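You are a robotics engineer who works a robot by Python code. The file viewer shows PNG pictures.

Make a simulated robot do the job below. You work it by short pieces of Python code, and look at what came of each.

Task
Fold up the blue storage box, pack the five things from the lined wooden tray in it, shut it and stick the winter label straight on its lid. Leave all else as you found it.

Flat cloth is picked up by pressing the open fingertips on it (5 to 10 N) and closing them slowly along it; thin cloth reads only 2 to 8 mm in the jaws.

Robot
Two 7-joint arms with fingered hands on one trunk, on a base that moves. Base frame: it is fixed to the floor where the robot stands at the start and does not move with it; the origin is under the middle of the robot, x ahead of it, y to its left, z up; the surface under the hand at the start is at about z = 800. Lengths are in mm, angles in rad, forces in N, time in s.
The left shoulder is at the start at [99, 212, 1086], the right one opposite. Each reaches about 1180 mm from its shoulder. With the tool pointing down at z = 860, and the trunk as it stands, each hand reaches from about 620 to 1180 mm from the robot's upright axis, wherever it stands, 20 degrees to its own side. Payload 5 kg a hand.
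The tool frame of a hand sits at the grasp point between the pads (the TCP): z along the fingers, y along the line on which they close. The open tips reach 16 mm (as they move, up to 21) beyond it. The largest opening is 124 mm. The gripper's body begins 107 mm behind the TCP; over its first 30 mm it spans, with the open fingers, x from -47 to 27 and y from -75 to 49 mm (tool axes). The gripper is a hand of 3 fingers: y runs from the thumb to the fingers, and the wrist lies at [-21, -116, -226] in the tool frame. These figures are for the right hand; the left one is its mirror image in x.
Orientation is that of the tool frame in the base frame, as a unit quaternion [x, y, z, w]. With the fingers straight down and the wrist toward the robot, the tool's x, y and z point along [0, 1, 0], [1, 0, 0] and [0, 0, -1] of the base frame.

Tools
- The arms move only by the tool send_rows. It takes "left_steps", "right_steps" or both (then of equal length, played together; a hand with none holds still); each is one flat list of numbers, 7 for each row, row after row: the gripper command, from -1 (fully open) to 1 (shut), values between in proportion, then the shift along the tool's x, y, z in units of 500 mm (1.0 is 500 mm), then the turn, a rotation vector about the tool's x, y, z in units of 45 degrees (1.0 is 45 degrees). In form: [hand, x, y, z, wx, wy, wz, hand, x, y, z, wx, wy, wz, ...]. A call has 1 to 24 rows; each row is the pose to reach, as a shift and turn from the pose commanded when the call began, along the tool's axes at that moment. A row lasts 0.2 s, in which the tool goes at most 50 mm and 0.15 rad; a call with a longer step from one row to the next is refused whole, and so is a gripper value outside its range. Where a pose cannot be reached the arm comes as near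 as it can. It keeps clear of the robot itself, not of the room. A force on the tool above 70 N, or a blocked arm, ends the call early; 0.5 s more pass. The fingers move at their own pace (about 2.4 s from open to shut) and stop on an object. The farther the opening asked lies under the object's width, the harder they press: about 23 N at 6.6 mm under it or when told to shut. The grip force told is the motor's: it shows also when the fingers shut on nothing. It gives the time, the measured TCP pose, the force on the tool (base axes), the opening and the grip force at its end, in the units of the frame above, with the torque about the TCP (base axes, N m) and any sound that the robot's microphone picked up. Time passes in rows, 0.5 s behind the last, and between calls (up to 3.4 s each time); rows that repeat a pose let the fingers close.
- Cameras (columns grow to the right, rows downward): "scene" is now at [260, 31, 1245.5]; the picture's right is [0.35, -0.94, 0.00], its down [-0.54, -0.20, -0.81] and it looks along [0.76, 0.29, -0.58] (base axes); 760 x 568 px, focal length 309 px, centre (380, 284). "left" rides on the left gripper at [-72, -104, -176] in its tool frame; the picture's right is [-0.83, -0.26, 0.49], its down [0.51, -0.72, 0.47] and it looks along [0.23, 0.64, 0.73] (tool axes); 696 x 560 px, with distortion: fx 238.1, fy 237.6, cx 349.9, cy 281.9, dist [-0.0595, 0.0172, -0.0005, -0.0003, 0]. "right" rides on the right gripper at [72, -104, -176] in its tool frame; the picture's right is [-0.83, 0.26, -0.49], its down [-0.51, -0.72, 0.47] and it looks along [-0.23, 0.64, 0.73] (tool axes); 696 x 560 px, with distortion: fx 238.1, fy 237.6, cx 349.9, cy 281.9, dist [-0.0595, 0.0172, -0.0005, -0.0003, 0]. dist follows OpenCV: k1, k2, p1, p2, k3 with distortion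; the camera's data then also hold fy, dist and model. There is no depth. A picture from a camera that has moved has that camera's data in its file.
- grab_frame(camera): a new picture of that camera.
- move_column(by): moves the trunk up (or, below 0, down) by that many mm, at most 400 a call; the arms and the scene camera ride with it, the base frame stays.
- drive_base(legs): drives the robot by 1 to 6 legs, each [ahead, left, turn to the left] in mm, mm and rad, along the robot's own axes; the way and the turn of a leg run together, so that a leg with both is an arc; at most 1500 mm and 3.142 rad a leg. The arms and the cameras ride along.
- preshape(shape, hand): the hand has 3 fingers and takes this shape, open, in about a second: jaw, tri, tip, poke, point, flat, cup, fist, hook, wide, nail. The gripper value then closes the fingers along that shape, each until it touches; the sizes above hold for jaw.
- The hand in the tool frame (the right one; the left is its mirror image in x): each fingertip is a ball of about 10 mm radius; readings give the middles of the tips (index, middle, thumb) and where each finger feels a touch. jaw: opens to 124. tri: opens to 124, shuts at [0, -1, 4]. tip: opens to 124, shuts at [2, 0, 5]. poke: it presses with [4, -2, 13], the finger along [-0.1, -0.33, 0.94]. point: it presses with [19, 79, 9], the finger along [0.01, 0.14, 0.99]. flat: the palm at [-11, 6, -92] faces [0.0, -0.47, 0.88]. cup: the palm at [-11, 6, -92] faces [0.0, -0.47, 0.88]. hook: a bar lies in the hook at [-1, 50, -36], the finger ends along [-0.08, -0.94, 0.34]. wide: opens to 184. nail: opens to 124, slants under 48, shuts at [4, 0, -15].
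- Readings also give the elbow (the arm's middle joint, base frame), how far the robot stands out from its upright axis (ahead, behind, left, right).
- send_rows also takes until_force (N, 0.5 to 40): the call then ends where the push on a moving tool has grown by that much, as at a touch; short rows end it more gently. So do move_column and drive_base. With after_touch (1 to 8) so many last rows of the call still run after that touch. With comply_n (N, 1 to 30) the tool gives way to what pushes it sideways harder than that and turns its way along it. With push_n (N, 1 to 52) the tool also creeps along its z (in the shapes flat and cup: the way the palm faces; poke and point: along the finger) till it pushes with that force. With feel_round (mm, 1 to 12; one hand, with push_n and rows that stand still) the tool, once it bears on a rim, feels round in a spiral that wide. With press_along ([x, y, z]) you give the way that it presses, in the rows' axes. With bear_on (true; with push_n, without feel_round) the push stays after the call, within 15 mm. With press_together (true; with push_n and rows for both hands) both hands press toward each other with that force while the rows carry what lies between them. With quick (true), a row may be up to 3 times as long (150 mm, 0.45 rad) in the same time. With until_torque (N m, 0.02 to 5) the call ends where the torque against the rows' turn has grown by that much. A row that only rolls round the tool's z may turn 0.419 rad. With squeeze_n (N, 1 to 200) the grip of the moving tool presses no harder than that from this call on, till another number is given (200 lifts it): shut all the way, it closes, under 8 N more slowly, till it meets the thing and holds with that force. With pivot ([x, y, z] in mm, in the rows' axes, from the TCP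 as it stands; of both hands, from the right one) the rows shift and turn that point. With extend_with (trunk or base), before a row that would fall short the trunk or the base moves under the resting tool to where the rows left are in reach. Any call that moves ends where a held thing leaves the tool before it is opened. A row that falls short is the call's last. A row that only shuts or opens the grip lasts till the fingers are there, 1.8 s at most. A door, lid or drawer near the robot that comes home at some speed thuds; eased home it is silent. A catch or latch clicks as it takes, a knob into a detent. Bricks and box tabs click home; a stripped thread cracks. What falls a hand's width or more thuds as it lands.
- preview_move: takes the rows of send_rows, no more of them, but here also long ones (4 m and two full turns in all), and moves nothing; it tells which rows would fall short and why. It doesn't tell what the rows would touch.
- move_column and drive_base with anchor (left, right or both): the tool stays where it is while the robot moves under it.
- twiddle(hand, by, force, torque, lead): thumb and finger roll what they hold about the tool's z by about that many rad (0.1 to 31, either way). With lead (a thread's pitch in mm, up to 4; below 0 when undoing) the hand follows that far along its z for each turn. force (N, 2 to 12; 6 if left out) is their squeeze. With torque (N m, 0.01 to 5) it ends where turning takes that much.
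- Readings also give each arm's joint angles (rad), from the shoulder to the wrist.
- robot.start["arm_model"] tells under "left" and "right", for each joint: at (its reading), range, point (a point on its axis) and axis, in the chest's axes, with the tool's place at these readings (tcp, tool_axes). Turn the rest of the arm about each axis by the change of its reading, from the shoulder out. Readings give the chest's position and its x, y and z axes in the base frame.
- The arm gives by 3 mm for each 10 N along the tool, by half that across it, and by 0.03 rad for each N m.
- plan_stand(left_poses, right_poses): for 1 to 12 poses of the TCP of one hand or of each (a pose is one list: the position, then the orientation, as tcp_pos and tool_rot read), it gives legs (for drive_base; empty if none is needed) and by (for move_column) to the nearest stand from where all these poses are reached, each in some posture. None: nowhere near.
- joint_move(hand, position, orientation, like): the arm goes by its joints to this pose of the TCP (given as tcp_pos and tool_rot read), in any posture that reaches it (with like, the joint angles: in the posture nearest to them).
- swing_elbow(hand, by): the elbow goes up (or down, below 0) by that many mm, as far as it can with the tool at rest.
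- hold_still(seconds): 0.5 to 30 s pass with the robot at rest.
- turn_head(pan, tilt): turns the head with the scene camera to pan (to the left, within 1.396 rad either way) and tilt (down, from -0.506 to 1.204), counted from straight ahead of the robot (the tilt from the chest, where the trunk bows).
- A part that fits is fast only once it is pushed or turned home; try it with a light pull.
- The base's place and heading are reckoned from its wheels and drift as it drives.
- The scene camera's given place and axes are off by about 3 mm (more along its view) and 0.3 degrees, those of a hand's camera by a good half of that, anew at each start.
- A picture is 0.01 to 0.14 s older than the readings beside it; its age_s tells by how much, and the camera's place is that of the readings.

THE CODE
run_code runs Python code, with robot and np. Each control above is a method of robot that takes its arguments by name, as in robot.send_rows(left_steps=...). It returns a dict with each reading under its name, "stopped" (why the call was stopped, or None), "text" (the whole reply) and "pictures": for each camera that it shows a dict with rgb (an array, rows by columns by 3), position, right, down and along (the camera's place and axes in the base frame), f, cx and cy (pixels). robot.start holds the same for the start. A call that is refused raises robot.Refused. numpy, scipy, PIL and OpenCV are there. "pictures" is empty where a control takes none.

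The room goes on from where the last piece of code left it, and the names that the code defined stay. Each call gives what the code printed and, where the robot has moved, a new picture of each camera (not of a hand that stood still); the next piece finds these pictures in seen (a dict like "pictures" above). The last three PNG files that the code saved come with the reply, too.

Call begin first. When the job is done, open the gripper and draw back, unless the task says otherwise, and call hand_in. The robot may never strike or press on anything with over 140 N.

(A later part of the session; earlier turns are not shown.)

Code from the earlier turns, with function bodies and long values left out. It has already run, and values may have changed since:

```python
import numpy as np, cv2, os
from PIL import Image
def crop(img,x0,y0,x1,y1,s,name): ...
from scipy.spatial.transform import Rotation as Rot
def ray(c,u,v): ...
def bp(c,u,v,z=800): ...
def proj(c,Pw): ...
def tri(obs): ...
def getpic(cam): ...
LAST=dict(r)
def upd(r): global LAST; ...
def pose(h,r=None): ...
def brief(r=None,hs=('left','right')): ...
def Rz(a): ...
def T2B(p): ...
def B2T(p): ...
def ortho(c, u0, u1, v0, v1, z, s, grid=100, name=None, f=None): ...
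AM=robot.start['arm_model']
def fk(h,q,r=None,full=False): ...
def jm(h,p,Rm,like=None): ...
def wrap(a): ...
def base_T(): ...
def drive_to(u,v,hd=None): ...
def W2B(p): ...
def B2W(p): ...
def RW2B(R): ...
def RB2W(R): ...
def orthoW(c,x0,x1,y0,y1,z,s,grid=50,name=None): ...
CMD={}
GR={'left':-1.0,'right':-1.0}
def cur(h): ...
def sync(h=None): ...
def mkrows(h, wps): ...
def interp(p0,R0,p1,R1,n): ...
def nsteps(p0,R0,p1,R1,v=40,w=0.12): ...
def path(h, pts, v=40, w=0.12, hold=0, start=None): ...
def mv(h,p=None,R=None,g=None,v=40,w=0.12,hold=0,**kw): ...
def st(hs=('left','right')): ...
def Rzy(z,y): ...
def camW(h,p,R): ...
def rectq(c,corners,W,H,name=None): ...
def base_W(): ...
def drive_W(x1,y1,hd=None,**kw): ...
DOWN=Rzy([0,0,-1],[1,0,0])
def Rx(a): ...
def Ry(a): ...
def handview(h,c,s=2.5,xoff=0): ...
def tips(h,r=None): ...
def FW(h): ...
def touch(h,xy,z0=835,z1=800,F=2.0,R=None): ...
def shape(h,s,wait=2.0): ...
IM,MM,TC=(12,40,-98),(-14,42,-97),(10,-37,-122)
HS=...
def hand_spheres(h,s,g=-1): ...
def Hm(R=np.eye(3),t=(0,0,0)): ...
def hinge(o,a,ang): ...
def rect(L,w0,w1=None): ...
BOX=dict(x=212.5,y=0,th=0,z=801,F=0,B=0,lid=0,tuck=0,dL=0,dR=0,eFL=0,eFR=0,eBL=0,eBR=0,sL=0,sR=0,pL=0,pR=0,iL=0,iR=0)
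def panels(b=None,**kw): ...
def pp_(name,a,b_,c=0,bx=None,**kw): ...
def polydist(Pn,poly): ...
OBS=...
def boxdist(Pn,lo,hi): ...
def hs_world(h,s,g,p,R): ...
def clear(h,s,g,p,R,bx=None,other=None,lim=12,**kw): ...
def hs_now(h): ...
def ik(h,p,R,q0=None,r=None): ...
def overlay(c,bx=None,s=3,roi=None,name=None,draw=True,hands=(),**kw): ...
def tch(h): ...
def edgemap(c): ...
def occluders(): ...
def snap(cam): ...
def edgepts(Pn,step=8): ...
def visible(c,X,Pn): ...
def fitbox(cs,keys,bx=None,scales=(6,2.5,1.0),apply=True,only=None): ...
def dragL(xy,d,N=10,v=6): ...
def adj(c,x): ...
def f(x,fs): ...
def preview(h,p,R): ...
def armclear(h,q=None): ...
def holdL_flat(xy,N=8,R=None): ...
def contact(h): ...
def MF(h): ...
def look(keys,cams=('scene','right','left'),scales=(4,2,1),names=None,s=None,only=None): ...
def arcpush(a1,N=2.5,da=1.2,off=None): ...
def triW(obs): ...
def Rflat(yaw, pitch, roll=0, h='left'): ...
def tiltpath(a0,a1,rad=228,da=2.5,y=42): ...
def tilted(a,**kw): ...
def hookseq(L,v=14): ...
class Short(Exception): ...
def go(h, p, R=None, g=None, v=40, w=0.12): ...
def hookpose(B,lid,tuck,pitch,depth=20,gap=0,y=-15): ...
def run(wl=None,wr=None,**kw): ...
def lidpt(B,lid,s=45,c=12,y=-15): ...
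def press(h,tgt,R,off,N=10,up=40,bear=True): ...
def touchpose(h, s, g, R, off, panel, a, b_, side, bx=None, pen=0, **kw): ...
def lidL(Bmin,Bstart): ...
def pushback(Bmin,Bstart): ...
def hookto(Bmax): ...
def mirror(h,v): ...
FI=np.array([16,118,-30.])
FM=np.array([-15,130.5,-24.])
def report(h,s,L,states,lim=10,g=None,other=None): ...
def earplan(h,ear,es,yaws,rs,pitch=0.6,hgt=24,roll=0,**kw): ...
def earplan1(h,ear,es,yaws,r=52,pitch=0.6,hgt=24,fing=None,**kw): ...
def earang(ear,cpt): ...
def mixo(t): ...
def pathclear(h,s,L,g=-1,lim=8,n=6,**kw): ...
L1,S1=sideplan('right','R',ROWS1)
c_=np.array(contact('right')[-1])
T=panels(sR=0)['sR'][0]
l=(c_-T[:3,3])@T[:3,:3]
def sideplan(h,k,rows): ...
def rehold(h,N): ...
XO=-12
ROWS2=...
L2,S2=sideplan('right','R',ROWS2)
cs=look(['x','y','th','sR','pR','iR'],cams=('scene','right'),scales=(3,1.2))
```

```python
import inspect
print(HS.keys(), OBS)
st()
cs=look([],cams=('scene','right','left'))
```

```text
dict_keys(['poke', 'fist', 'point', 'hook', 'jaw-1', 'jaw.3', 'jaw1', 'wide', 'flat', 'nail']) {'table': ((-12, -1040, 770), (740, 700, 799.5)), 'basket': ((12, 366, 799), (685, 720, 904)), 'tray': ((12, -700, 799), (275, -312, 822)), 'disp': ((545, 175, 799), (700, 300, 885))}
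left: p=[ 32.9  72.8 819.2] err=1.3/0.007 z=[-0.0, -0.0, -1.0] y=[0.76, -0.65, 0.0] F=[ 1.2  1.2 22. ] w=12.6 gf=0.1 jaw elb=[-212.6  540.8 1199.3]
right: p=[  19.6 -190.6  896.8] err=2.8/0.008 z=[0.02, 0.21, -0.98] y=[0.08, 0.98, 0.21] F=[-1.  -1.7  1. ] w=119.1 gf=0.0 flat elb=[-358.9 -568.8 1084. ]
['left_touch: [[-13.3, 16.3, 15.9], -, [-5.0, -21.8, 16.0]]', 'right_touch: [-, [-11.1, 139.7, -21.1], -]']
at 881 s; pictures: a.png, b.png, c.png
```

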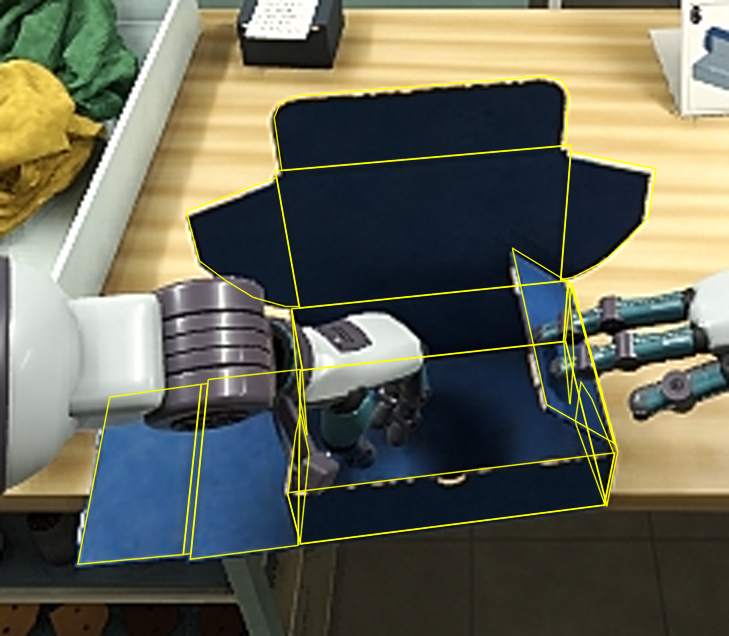

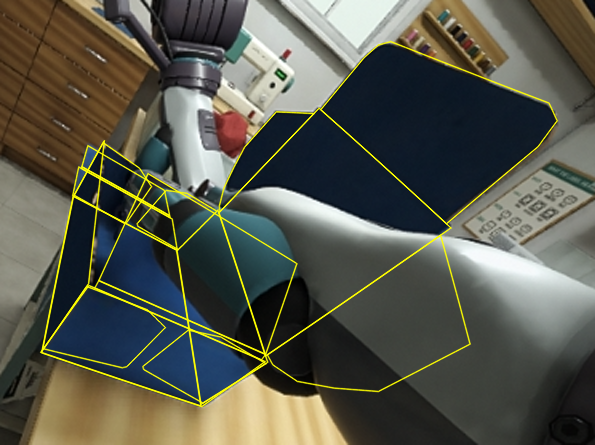

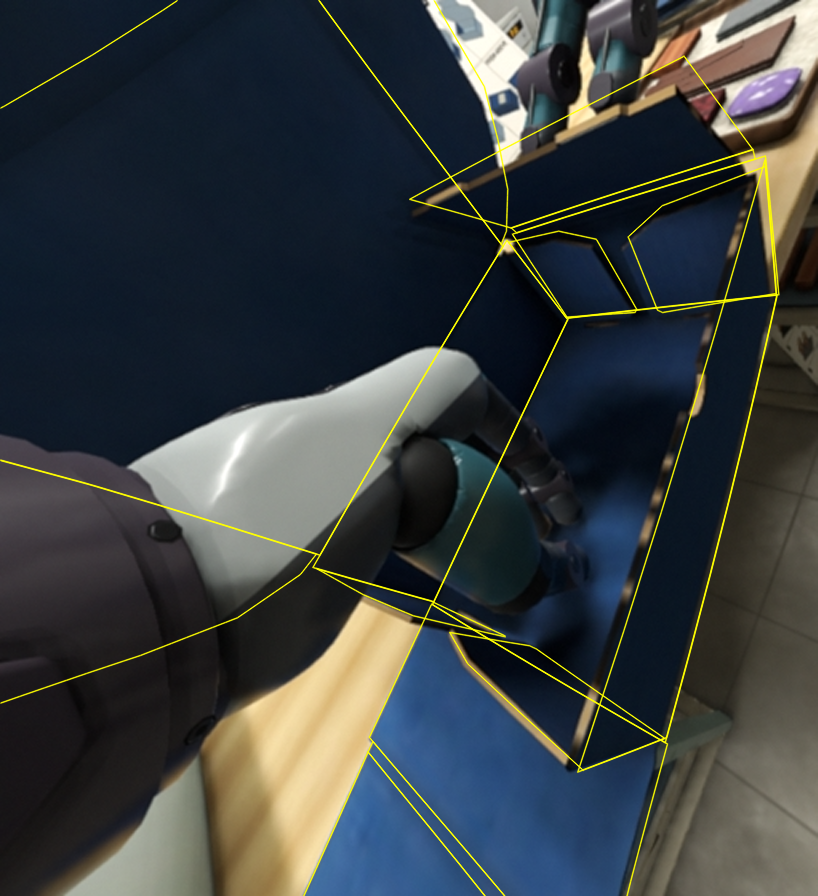

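```python
import linecache
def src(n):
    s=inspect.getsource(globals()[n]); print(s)
for k in HS: print(k,HS[k])
print(IM,MM,TC,FI,FM)
report('right','flat',L2[5:],S2[5:],lim=15)
```

```text
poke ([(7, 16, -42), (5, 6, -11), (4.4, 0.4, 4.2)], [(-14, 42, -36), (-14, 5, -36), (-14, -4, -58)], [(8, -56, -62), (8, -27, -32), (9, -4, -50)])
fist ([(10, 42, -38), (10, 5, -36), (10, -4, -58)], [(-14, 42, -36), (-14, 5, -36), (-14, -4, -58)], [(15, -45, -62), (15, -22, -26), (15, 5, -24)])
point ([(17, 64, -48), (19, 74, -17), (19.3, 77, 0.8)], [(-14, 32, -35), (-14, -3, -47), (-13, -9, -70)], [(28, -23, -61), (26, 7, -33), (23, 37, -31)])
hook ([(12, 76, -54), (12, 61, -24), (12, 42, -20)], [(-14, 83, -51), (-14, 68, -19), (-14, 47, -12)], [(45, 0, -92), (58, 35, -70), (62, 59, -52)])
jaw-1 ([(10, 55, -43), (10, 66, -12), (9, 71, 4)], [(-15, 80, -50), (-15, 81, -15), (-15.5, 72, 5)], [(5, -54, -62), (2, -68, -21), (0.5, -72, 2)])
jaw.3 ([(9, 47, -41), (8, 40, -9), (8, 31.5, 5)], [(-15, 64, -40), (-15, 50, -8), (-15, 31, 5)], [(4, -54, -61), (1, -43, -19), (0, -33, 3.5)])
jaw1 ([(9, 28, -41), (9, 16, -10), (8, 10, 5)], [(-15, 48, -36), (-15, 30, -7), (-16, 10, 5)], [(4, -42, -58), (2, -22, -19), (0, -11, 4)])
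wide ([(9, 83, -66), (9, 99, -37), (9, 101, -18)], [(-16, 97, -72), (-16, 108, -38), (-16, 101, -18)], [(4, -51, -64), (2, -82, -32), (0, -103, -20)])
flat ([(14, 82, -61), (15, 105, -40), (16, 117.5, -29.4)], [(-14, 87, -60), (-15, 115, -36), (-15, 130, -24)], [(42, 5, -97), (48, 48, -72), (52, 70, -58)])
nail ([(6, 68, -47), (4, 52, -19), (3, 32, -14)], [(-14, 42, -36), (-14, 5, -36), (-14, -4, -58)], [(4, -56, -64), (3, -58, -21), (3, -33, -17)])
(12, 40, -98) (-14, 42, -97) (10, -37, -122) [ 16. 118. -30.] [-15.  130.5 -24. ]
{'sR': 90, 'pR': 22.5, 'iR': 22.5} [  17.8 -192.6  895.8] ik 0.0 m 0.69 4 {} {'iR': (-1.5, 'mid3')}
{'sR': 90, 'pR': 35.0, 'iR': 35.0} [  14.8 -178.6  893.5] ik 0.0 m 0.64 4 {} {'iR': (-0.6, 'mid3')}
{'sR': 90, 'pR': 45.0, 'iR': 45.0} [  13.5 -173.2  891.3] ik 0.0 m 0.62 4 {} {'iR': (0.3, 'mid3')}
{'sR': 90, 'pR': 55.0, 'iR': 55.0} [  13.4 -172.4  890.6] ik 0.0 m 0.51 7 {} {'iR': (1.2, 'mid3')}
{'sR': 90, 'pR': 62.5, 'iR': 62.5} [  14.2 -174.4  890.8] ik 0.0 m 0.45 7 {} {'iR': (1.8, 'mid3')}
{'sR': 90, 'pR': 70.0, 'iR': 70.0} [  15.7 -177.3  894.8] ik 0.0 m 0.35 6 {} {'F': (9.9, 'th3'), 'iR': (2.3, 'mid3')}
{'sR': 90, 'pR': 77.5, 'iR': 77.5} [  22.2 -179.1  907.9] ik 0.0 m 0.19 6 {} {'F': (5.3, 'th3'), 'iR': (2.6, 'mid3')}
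at 881 s; pictures: none, as the robot has not moved
```

```python
r=run(wr=path('right',L2[6:8],v=5,w=0.04,hold=2)); st()
BOX.update(pR=45,iR=45)
cs=look(['x','y','th','sR','pR','iR','F','B'],cams=('scene','right'))
c=snap('left'); Image.fromarray(cv2.resize(c['rgb'][0:300,300:696],None,fx=2.5,fy=2.5,interpolation=cv2.INTER_CUBIC)).save('c.png')
```

```text
left: p=[ 32.5  72.4 819.1] err=1.2/0.006 z=[-0.0, -0.0, -1.0] y=[0.76, -0.65, -0.0] F=[-0.2  2.6 22.4] w=12.4 gf=0.1 jaw elb=[-212.6  540.8 1199.3]
right: p=[  13.1 -171.9  890.9] err=1.4/0.008 z=[-0.01, -0.09, -1.0] y=[0.08, 0.99, -0.09] F=[0.8 0.2 1.4] w=119.1 gf=0.0 flat elb=[-312.3 -549.5 1089.2]
['left_touch: [[-12.6, 18.0, 16.5], -, [-4.2, -21.3, 15.3]]', 'right_touch: [-, [-15.9, 131.8, -16.5], -]']
{'x': 43.5, 'y': 17.1, 'th': 0.1242, 'sR': 89.8, 'pR': 48.2, 'iR': 43.9, 'F': 92.1, 'B': 87.4} cost 0.31
at 883 s; pictures: scene, right, a.png, b.png, c.png
```

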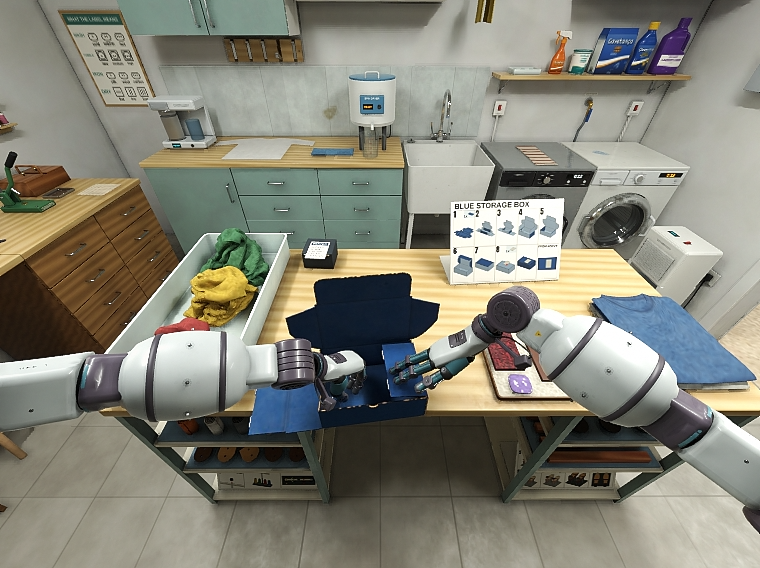

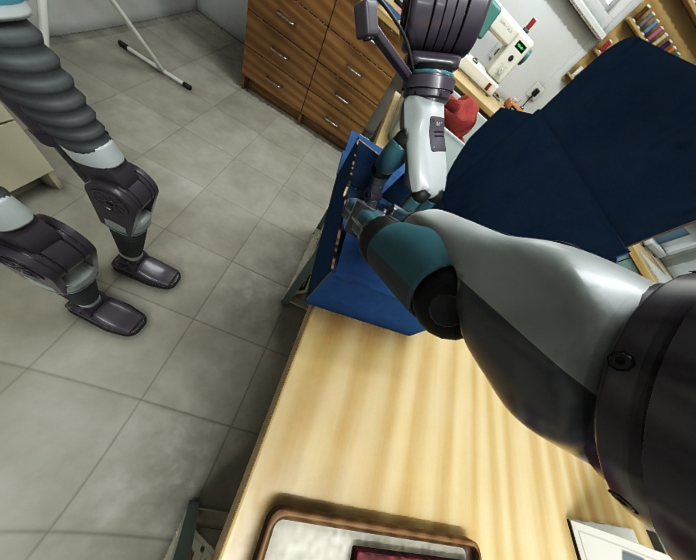

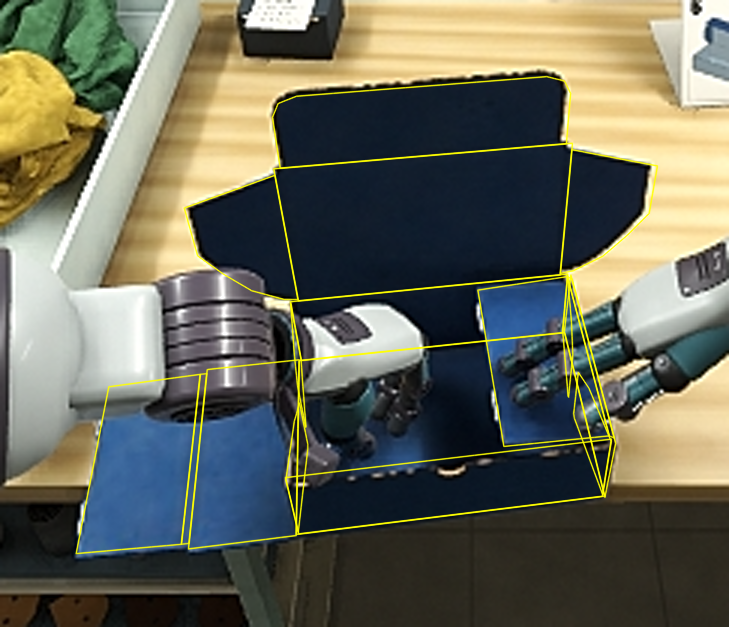

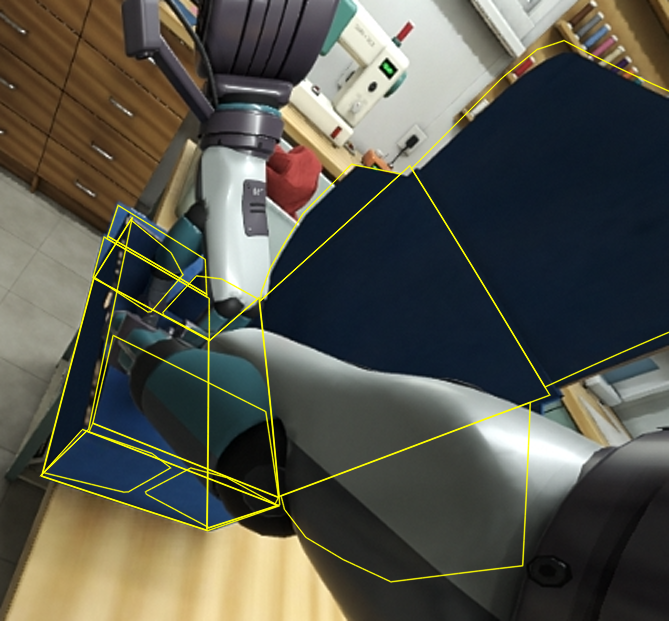

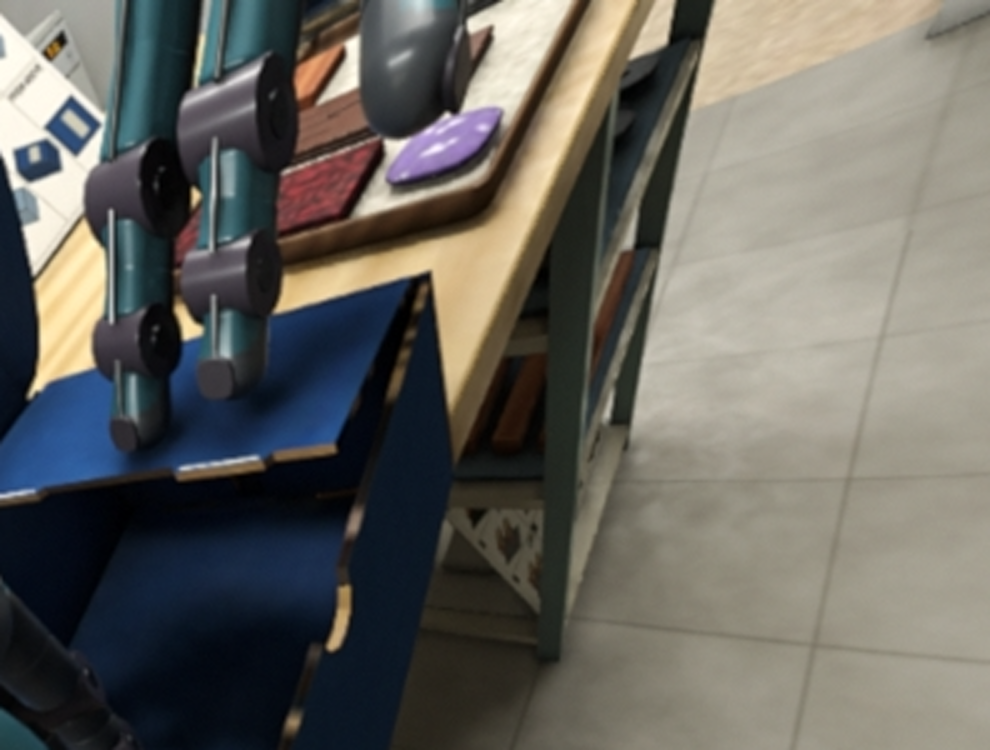

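```python
BOX.update(F=90.5)
L2,S2=sideplan('right','R',ROWS2)
r=run(wr=path('right',L2[8:10],v=4,w=0.04,hold=2),until_force=4); st(); print(r['stopped'])
BOX.update(pR=62,iR=62)
cs=look(['x','y','th','sR','pR','iR','F','B'],cams=('scene','right'))
c=snap('left'); Image.fromarray(cv2.resize(c['rgb'][0:300,300:696],None,fx=2.5,fy=2.5,interpolation=cv2.INTER_CUBIC)).save('c.png')
```

```text
left: p=[ 32.4  72.8 819.2] err=0.8/0.003 z=[-0.01, 0.0, -1.0] y=[0.76, -0.65, -0.01] F=[ 0.9  2.9 23.7] w=12.0 gf=0.1 jaw elb=[-212.7  539.8 1199.3]
right: p=[  14.5 -174.6  890.5] err=1.3/0.004 z=[-0.03, -0.38, -0.92] y=[0.08, 0.92, -0.39] F=[0.5 0.6 0.8] w=119.1 gf=0.1 flat elb=[-263.9 -523.  1092.9]
['left_touch: [[-13.7, 17.3, 16.5], -, [-5.5, -21.2, 16.8]]', 'right_touch: [-, [-15.7, 130.2, -15.7], -]']
None
{'x': 45.4, 'y': 16.3, 'th': 0.1285, 'sR': 91.4, 'pR': 58.4, 'iR': 62.0, 'F': 88.7, 'B': 89.5} cost 0.35
at 887 s; pictures: scene, right, a.png, b.png, c.png
```

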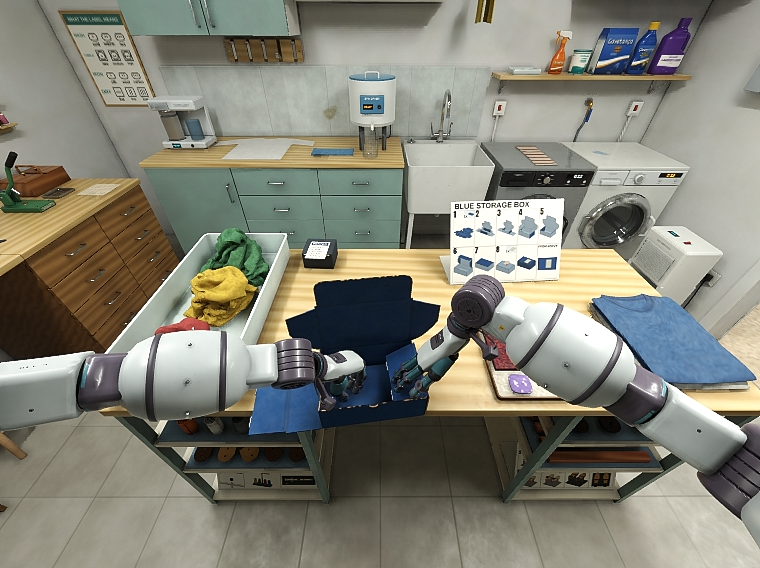

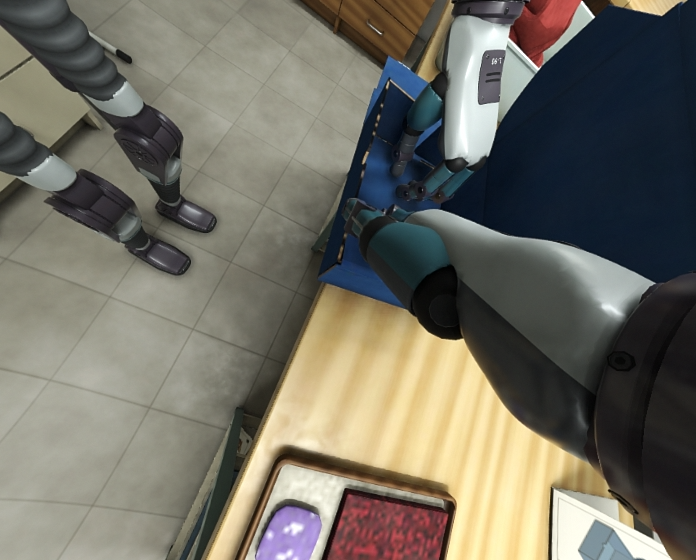

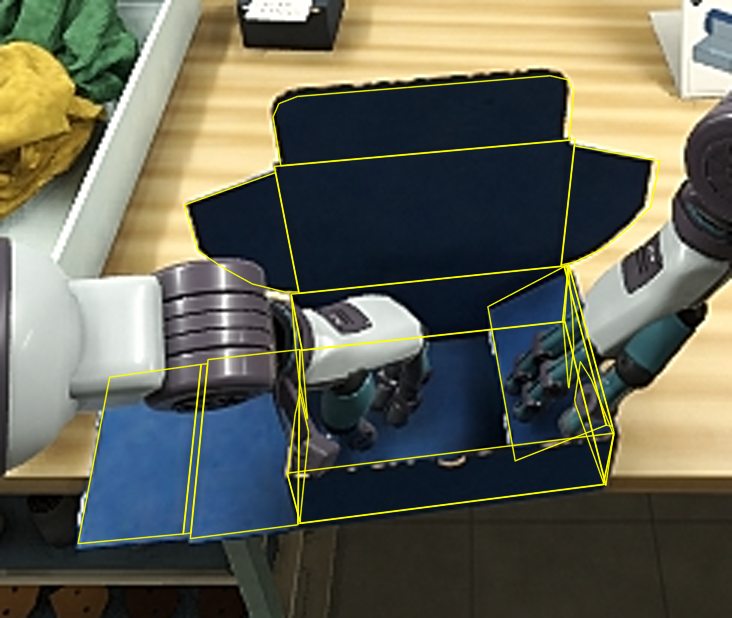

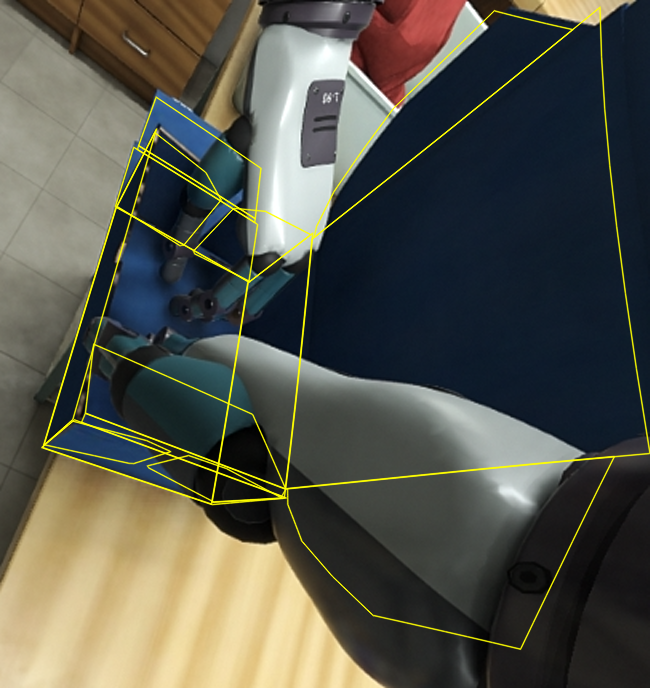

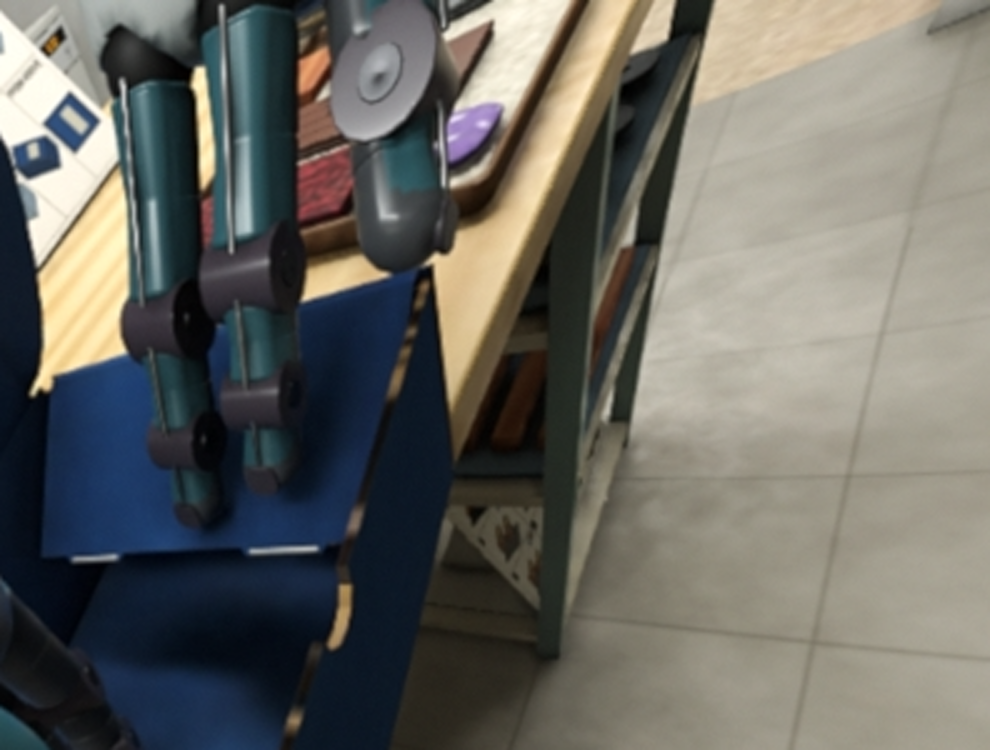

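```python
r=upd(robot.hold_still(seconds=1.0)); print(FW('right'),FW('left'))
print([l for l in r['text'].split('\n') if 'tips' in l])
mv('right',g=-0.85,hold=3); st(); print([l for l in LAST['text'].split('\n') if 'tips' in l])
```

```text
[-0.5 -0.2  2. ] [ 0.2  2.5 20.3]
['left_fingertips: [[-8.2, 15.5, 5.9], [15.3, 16.6, 5.3], [-0.3, -17.8, 3.2]]', 'right_fingertips: [[16.4, 119.5, -30.8], [-14.6, 131.7, -23.3], [50.9, 68.6, -57.7]]']
left: p=[ 33.3  72.9 818.4] err=1.8/0.004 z=[-0.01, 0.0, -1.0] y=[0.76, -0.64, -0.01] F=[-0.7  2.6 21.8] w=12.6 gf=0.1 jaw elb=[-211.2  540.6 1197. ]
right: p=[  14.2 -174.7  891.4] err=1.1/0.004 z=[-0.04, -0.39, -0.92] y=[0.08, 0.92, -0.39] F=[0.1 0.7 0.9] w=119.1 gf=0.0 flat elb=[-263.9 -523.  1092.9]
['left_touch: [[-13.2, 16.6, 15.6], -, [-5.0, -21.5, 15.9]]', 'right_touch: [-, [-16.1, 130.7, -14.7], -]']
['left_fingertips: [[-8.8, 16.9, 4.8], [15.3, 16.6, 5.3], [-0.2, -16.0, 3.8]]', 'right_fingertips: [[16.4, 119.5, -30.8], [-15.8, 130.7, -24.1], [50.9, 68.6, -57.7]]']
at 894 s; pictures: scene
```

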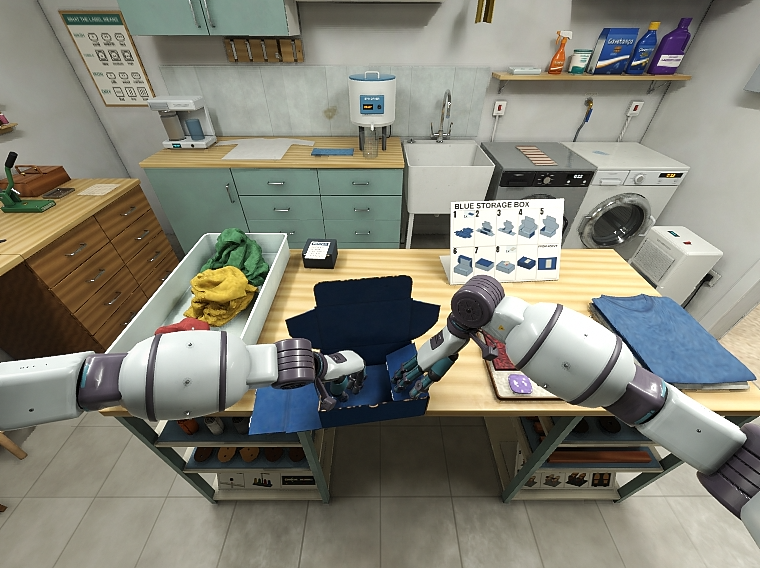

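```python
GR['right']=-0.85
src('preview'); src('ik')
print(LAST['right_joints'] if 'right_joints' in LAST else [k for k in LAST if 'right' in k]); print(AM['right']['range'])
BOX.update(x=44,y=16.5,th=0.127,F=90,B=88,sR=90)
ROWS3=[(90,140,'i',62,-4,78,1.27),(90,155,'i',58,4,78,1.45),(90,168,'i',55,6,78,1.58),(90,180,'i',53,6,78,1.68)]
L3,S3=sideplan('right','R',ROWS3); report('right','flat',L3,S3,lim=15)
ROWS3=[(90,140,'i',62,-4,70,1.27),(90,155,'i',58,4,65,1.45),(90,168,'i',55,6,62,1.58),(90,180,'i',53,6,60,1.68)]
L3,S3=sideplan('right','R',ROWS3); report('right','flat',L3,S3,lim=15)
```

```text
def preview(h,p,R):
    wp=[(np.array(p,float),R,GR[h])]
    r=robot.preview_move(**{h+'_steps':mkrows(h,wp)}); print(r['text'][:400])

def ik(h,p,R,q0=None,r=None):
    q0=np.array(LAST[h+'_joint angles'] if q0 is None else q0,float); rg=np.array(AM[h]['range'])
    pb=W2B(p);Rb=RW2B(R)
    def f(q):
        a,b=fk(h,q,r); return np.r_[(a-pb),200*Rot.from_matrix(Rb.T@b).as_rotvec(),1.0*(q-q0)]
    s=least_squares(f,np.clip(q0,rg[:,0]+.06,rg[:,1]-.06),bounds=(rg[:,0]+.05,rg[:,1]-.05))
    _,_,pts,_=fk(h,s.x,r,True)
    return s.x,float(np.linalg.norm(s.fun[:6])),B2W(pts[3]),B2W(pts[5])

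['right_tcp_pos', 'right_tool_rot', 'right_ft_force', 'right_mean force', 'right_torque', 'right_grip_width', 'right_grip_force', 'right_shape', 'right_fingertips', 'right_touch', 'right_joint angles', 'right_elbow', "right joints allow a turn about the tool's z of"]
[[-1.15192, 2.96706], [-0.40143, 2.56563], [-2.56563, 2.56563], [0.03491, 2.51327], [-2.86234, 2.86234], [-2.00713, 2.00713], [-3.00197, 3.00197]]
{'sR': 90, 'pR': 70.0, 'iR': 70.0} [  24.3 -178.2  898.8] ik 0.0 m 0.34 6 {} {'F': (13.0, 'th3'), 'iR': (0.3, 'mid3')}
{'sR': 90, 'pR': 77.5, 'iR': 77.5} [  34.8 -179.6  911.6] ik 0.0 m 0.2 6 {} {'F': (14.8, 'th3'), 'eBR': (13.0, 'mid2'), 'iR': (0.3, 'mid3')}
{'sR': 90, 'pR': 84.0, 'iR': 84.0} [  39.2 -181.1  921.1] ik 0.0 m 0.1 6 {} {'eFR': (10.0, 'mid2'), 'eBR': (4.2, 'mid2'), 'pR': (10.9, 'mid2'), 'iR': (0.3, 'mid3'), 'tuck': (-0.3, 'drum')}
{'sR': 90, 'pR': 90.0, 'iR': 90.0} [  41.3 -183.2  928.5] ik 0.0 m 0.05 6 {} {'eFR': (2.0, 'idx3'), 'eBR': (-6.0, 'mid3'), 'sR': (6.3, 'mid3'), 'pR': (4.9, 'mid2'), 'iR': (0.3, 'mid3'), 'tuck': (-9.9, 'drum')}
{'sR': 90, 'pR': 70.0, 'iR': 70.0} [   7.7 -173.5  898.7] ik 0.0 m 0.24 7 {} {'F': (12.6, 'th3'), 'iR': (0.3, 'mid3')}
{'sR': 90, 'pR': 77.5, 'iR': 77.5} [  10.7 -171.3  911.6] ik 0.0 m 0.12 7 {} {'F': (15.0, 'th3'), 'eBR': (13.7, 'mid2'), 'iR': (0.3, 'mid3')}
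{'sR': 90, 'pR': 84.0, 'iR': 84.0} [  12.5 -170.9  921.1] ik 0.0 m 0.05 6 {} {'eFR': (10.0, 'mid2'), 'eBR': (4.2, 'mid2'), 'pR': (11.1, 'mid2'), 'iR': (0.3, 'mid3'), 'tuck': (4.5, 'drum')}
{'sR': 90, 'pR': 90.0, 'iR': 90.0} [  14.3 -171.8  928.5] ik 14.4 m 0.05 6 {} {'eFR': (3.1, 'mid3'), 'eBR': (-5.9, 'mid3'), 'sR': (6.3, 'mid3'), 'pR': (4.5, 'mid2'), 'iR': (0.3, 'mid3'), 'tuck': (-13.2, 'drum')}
at 894 s; pictures: none, as the robot has not moved
```

```python
ROWS3=[(90,125,'i',64,-10,80,1.2),(90,130,'i',66,-8,84,1.32)]
L3,S3=sideplan('right','R',ROWS3); report('right','flat',L3,S3,lim=15)
p,R=L3[-1]
o=hs_now('left')
for psi in (130,135,140,145,150): print(psi,clear('right','wide',-1,p,R,other=o,lim=15,pR=psi/2,iR=psi/2))
T0=panels()['base'][0]
def toB(p): return (np.asarray(p)-T0[:3,3])@T0[:3,:3]
print('cmc',toB(p+R@np.array(TC)),'tips wide',[toB(p+R@np.array(f[2])) for f in HS['wide']],'flat',[toB(p+R@np.array(f[2])) for f in HS['flat']])
```

```text
{'sR': 90, 'pR': 62.5, 'iR': 62.5} [  21.2 -173.1  903.5] ik 0.0 m 0.39 6 {} {'iR': (0.3, 'mid3')}
{'sR': 90, 'pR': 65.0, 'iR': 65.0} [  31.9 -169.   911.7] ik 0.0 m 0.29 6 {} {'iR': (0.3, 'mid3')}
130 {'eFR': (14.7, 'mid3'), 'iR': (-7.9, 'mid3')}
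135 {'eFR': (14.7, 'mid3'), 'iR': (-4.6, 'mid3')}
140 {'eFR': (14.7, 'mid3'), 'iR': (-1.4, 'mid3')}
145 {'eFR': (14.7, 'mid3'), 'iR': (1.8, 'mid3')}
150 {'eFR': (14.7, 'mid3'), 'iR': (4.8, 'mid3')}
cmc [ -41.2 -140.9  231.5] tips wide [array([-34.7, -89.4,  66.7]), array([ -9.9, -92. ,  66.7]), array([ -43. , -254.3,  186.9])] flat [array([-39.6, -68.7,  66.4]), array([ -8. , -65. ,  54.7]), array([-77.7, -86.9, 117.3])]
at 894 s; pictures: none, as the robot has not moved
```

```python
GR['right']=-1.0
r=run(wr=path('right',L3,v=4,w=0.04,hold=2),until_force=4); st(); print(r['stopped'])
shape('right','wide',2.0); st(); print([l for l in LAST['text'].split('\n') if 'tips' in l])
BOX.update(pR=72,iR=72)
cs=look(['x','y','th','sR','pR','iR','F','B'],cams=('scene','right'))
c=snap('left'); Image.fromarray(cv2.resize(c['rgb'][0:300,300:696],None,fx=2.5,fy=2.5,interpolation=cv2.INTER_CUBIC)).save('c.png')
```

```text
left: p=[ 32.3  71.5 819.4] err=1.9/0.008 z=[-0.0, -0.0, -1.0] y=[0.76, -0.65, 0.0] F=[-0.1  1.1 21.2] w=12.7 gf=0.0 jaw elb=[-214.   541.1 1196.4]
right: p=[  32.1 -167.4  909.4] err=2.8/0.008 z=[0.01, -0.57, -0.82] y=[-0.02, 0.82, -0.58] F=[ 0.2 -0.4  0.6] w=119.1 gf=0.1 flat elb=[-210.9 -481.8 1103.4]
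['left_touch: [[-12.8, 15.1, 15.9], -, [-3.9, -21.3, 16.2]]', 'right_touch: [-, [-16.3, 133.1, -16.3], -]']
None
left: p=[ 32.5  70.6 819.2] err=2.8/0.008 z=[-0.0, -0.01, -1.0] y=[0.76, -0.65, -0.0] F=[ 0.4  0.4 21.8] w=10.0 gf=0.0 jaw elb=[-214.   541.1 1196.4]
right: p=[  32.2 -166.9  909.5] err=3.1/0.012 z=[0.01, -0.57, -0.82] y=[-0.02, 0.82, -0.57] F=[-0.   2.4  1.8] w=183.3 gf=0.2 wide elb=[-210.9 -481.8 1103.4]
['left_touch: [[-13.0, 16.2, 16.9], -, [-4.1, -22.0, 17.0]]', 'right_touch: [-, [-22.1, 107.5, -8.8], -]']
['left_fingertips: [[-7.7, 14.7, 4.9], [15.3, 16.6, 5.3], [-0.3, -17.2, 3.7]]', 'right_fingertips: [[8.9, 100.3, -18.9], [-16.0, 102.1, -17.8], [-0.7, -102.3, -18.9]]']
{'x': 45.8, 'y': 16.6, 'th': 0.1293, 'sR': 89.0, 'pR': 86.7, 'iR': 68.3, 'F': 85.3, 'B': 89.6} cost 0.29
at 899 s; pictures: scene, right, a.png, b.png, c.png
```

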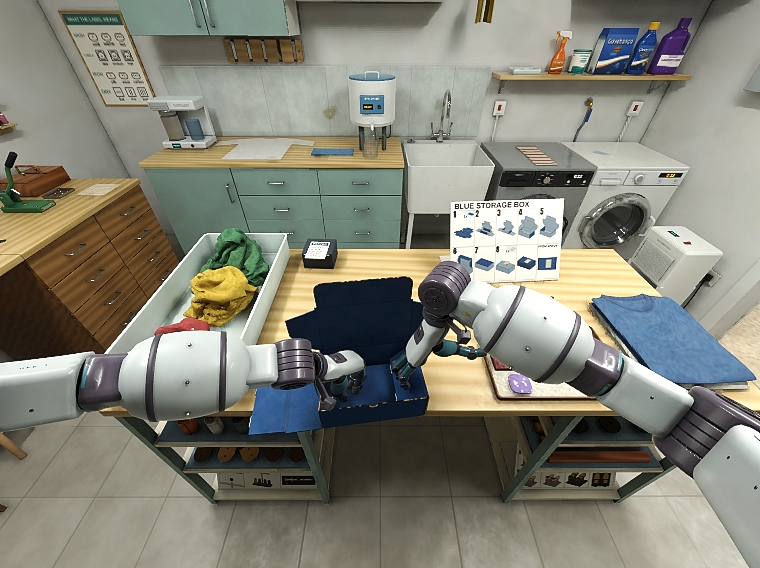

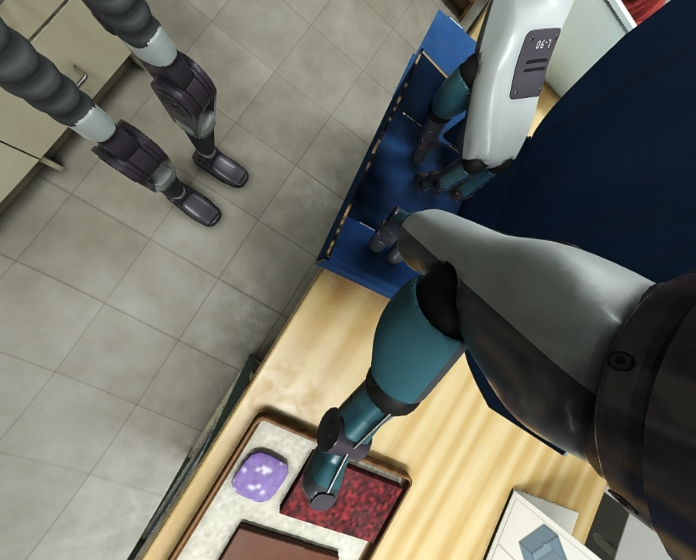

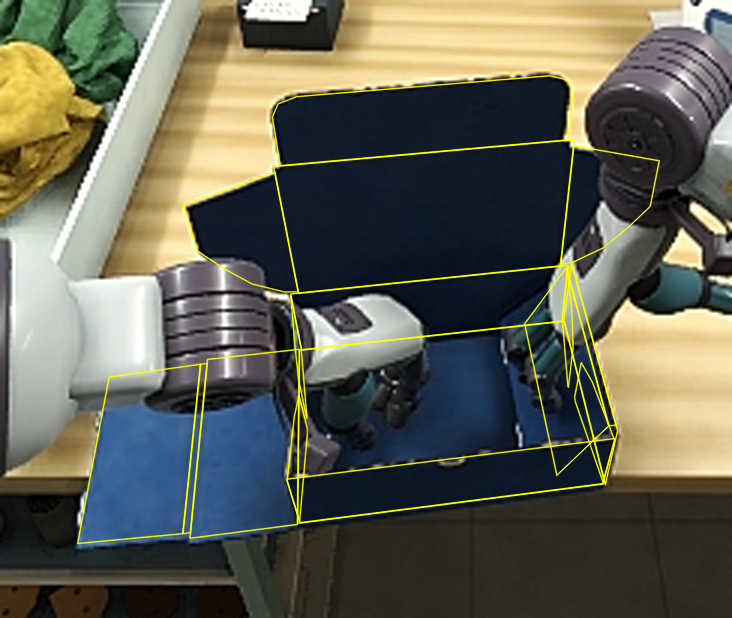

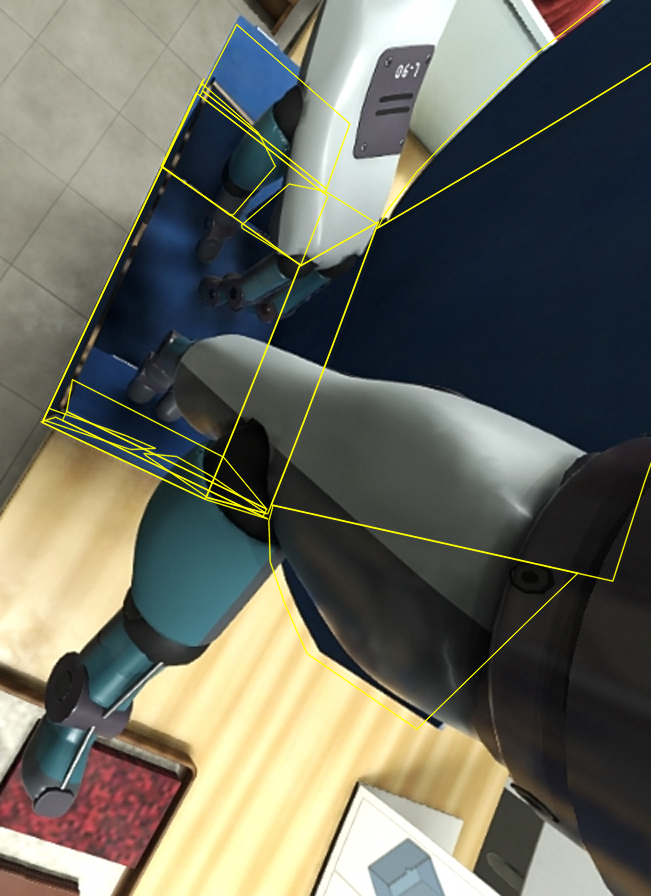

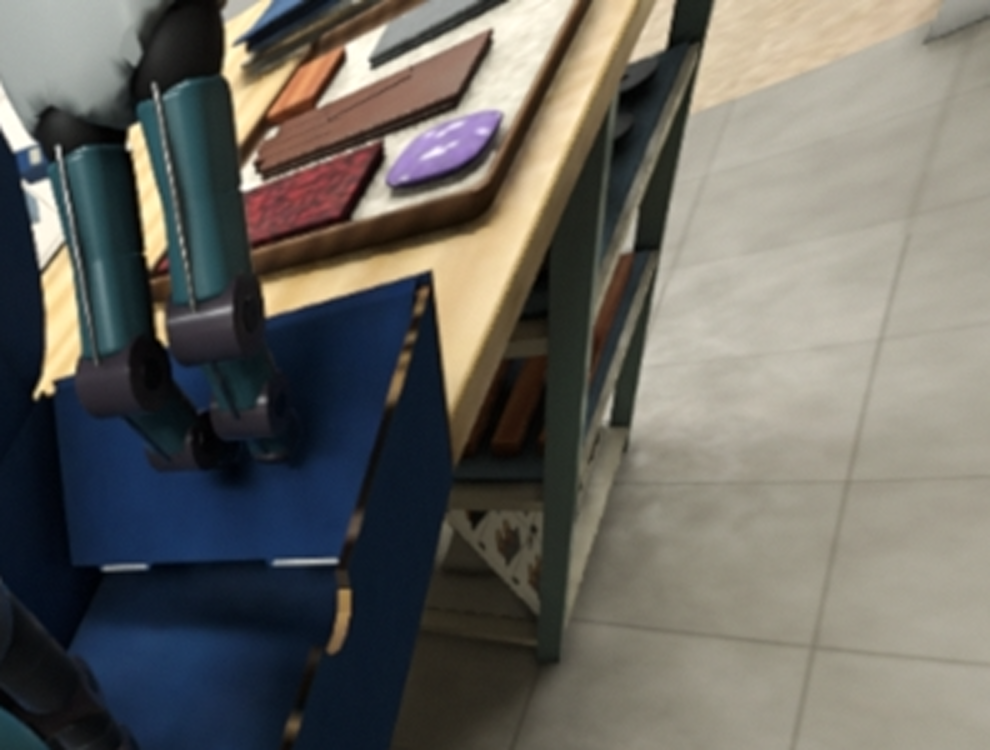

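```python
BOX.update(x=44.5,y=16.5,th=0.128,F=89,B=88,sR=89,pR=66,iR=66)
T0=panels()['base'][0]
def toB(p):
    T=panels()['base'][0]; return (np.asarray(p)-T[:3,3])@T[:3,:3]
def frB(q):
    T=panels()['base'][0]; return T[:3,:3]@np.asarray(q,float)+T[:3,3]
sync('right'); p,R=cur('right'); tm=np.array(LAST['right_fingertips'][1]); tipw=p+R@tm; print(toB(tipw))
RJ=Rz(np.radians(84)+BOX['th'])@DOWN
t1=tipw+frB([0,0,-6])-frB([0,0,0])
L=[]
for f in np.linspace(0,1,6)[1:]:
    Rf=R@Rot.from_rotvec(f*Rot.from_matrix(R.T@RJ).as_rotvec()).as_matrix(); L.append((tipw+(t1-tipw)*f-Rf@tm,Rf))
report('right','wide',L,[{}]*5,lim=15)
r=run(wr=path('right',L,v=8,w=0.05,hold=2),until_force=5); st(); print(r['stopped'])
p,R=cur('right'); print([toB(p+R@np.array(t)) for t in LAST['right_fingertips']])
```

```text
[-10.2 -88.5  64.7]
{} [  32.2 -171.5  896.6] ik 0.0 m 0.4 6 {} {'iR': (-6.4, 'mid3')}
{} [  32.2 -174.7  883.2] ik 0.0 m 0.51 6 {} {'iR': (-7.5, 'mid3')}
{} [  32.2 -176.4  869.5] ik 0.0 m 0.6 6 {} {'iR': (-8.5, 'mid3')}
{} [  32.2 -176.5  855.6] ik 0.0 m 0.69 6 {} {'iR': (-9.6, 'mid3')}
{} [  32.1 -175.1  841.9] ik 0.0 m 0.76 6 {} {'eFR': (14.8, 'idx2'), 'pR': (13.8, 'idx2'), 'iR': (-10.6, 'mid3')}
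left: p=[ 33.3  71.1 817.7] err=3.1/0.008 z=[-0.0, -0.01, -1.0] y=[0.76, -0.65, -0.0] F=[-1.2  0.2 20.7] w=14.5 gf=0.1 jaw elb=[-209.9  540.2 1197.2]
right: p=[  32.  -175.4  844.7] err=2.8/0.004 z=[-0.0, -0.0, -1.0] y=[-0.02, 1.0, -0.0] F=[-0.9  1.1  1.4] w=183.1 gf=0.1 wide elb=[-309.1 -533.8 1071.9]
['left_touch: [[-12.8, 16.5, 16.5], -, [-4.1, -21.7, 15.7]]', 'right_touch: [-, [-16.0, 96.0, -13.3], -]']
None
[array([-35.3, -88. ,  62.2]), array([-10.3, -88.8,  61.1]), array([ -46.8, -290.5,   63. ])]
at 903 s; pictures: scene, right, left
```

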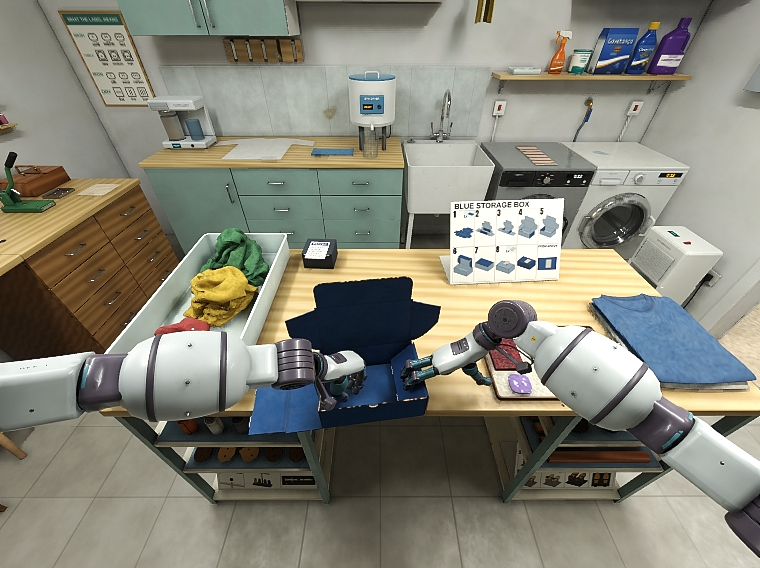

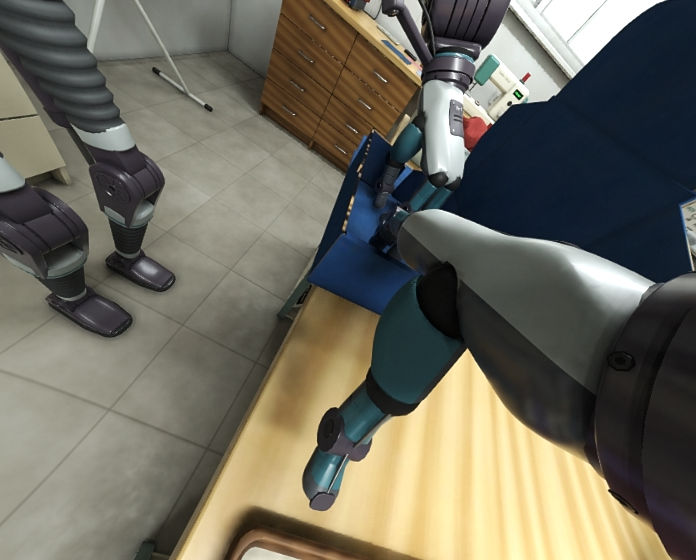

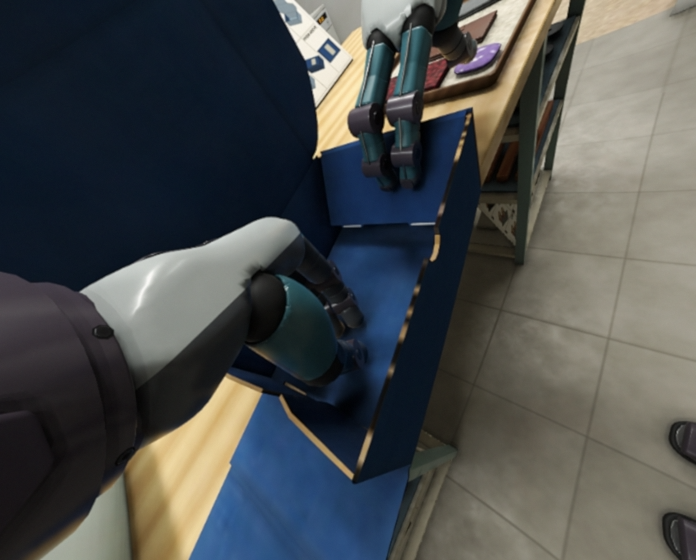

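```python
def widetip(g):
    return np.array([-16,np.interp(g,[-1,1],[102,10]),np.interp(g,[-1,-0.5,0,1],[-18,-6,1,5])])
RJ=Rz(np.radians(86)+BOX['th'])@DOWN
def stepto(h,g,yz,x=-10,n=4,R=None,**kw):
    R=RJ if R is None else R
    p0,R0=CMD[h]; g0=GR[h]; t0=p0+R0@mirror(h,widetip(g0)); t1=frB([x,*yz]); W=[]
    for f in np.linspace(0,1,n+1)[1:]:
        gg=g0+(g-g0)*f; Rf=R0@Rot.from_rotvec(f*Rot.from_matrix(R0.T@R).as_rotvec()).as_matrix()
        W.append((t0+(t1-t0)*f-Rf@mirror(h,widetip(gg)),Rf,gg))
    r=run(**{'wr' if h=='right' else 'wl':W+[W[-1]]*2},**kw)
    p,R=cur(h); print('g',g,'tool',LAST[h+'_fingertips'][1],'tips',[toB(p+R@np.array(t)) for t in LAST[h+'_fingertips']],FW(h),LAST[h+'_touch'],r['stopped'])
    return r
stepto('right',-0.75,(-89,56))
stepto('right',-0.5,(-90,51))
stepto('right',-0.25,(-91,46))
stepto('right',0.0,(-92,41))
p,R=cur('right'); print(clear('right','jaw',-0.5,p,R,other=hs_now('left'),lim=15))
```

```text
g -0.75 tool [-14.5, 97.9, -14.9] tips [array([-35. , -81.6,  60.2]), array([-10.7, -81.1,  60.3]), array([ -39.6, -270.9,   59. ])] [-1.5  1.2  0.8] [[7.7, 90.1, -8.2], [-16.2, 92.1, -8.4], None] None
g -0.5 tool [-14.7, 94.8, -12.2] tips [array([-32.6, -75.1,  59.5]), array([ -9.9, -75.3,  58.9]), array([ -37.3, -260.3,   58.2])] [ 0.2 -0.3  0.4] [None, [-15.9, 89.6, -5.2], None] None
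g -0.25 tool [-14.7, 94.8, -12.2] tips [array([-33.1, -65.7,  57.1]), array([-10.4, -65.9,  56.5]), array([ -37.8, -250.9,   55.8])] [-0.9  0.7  0.2] [None, [-16.3, 90.5, -4.9], None] None
g 0.0 tool [-14.7, 94.8, -12.2] tips [array([-31.6, -55.4,  54.6]), array([ -8.8, -55.6,  54. ]), array([ -36.3, -240.6,   53.3])] [-0.8 -0.8  0.5] [None, [-16.1, 89.6, -3.4], None] None
{'eFR': (12.4, 'idx1'), 'pR': (14.2, 'idx1'), 'iR': (-10.7, 'idx2')}
at 909 s; pictures: scene, right
```

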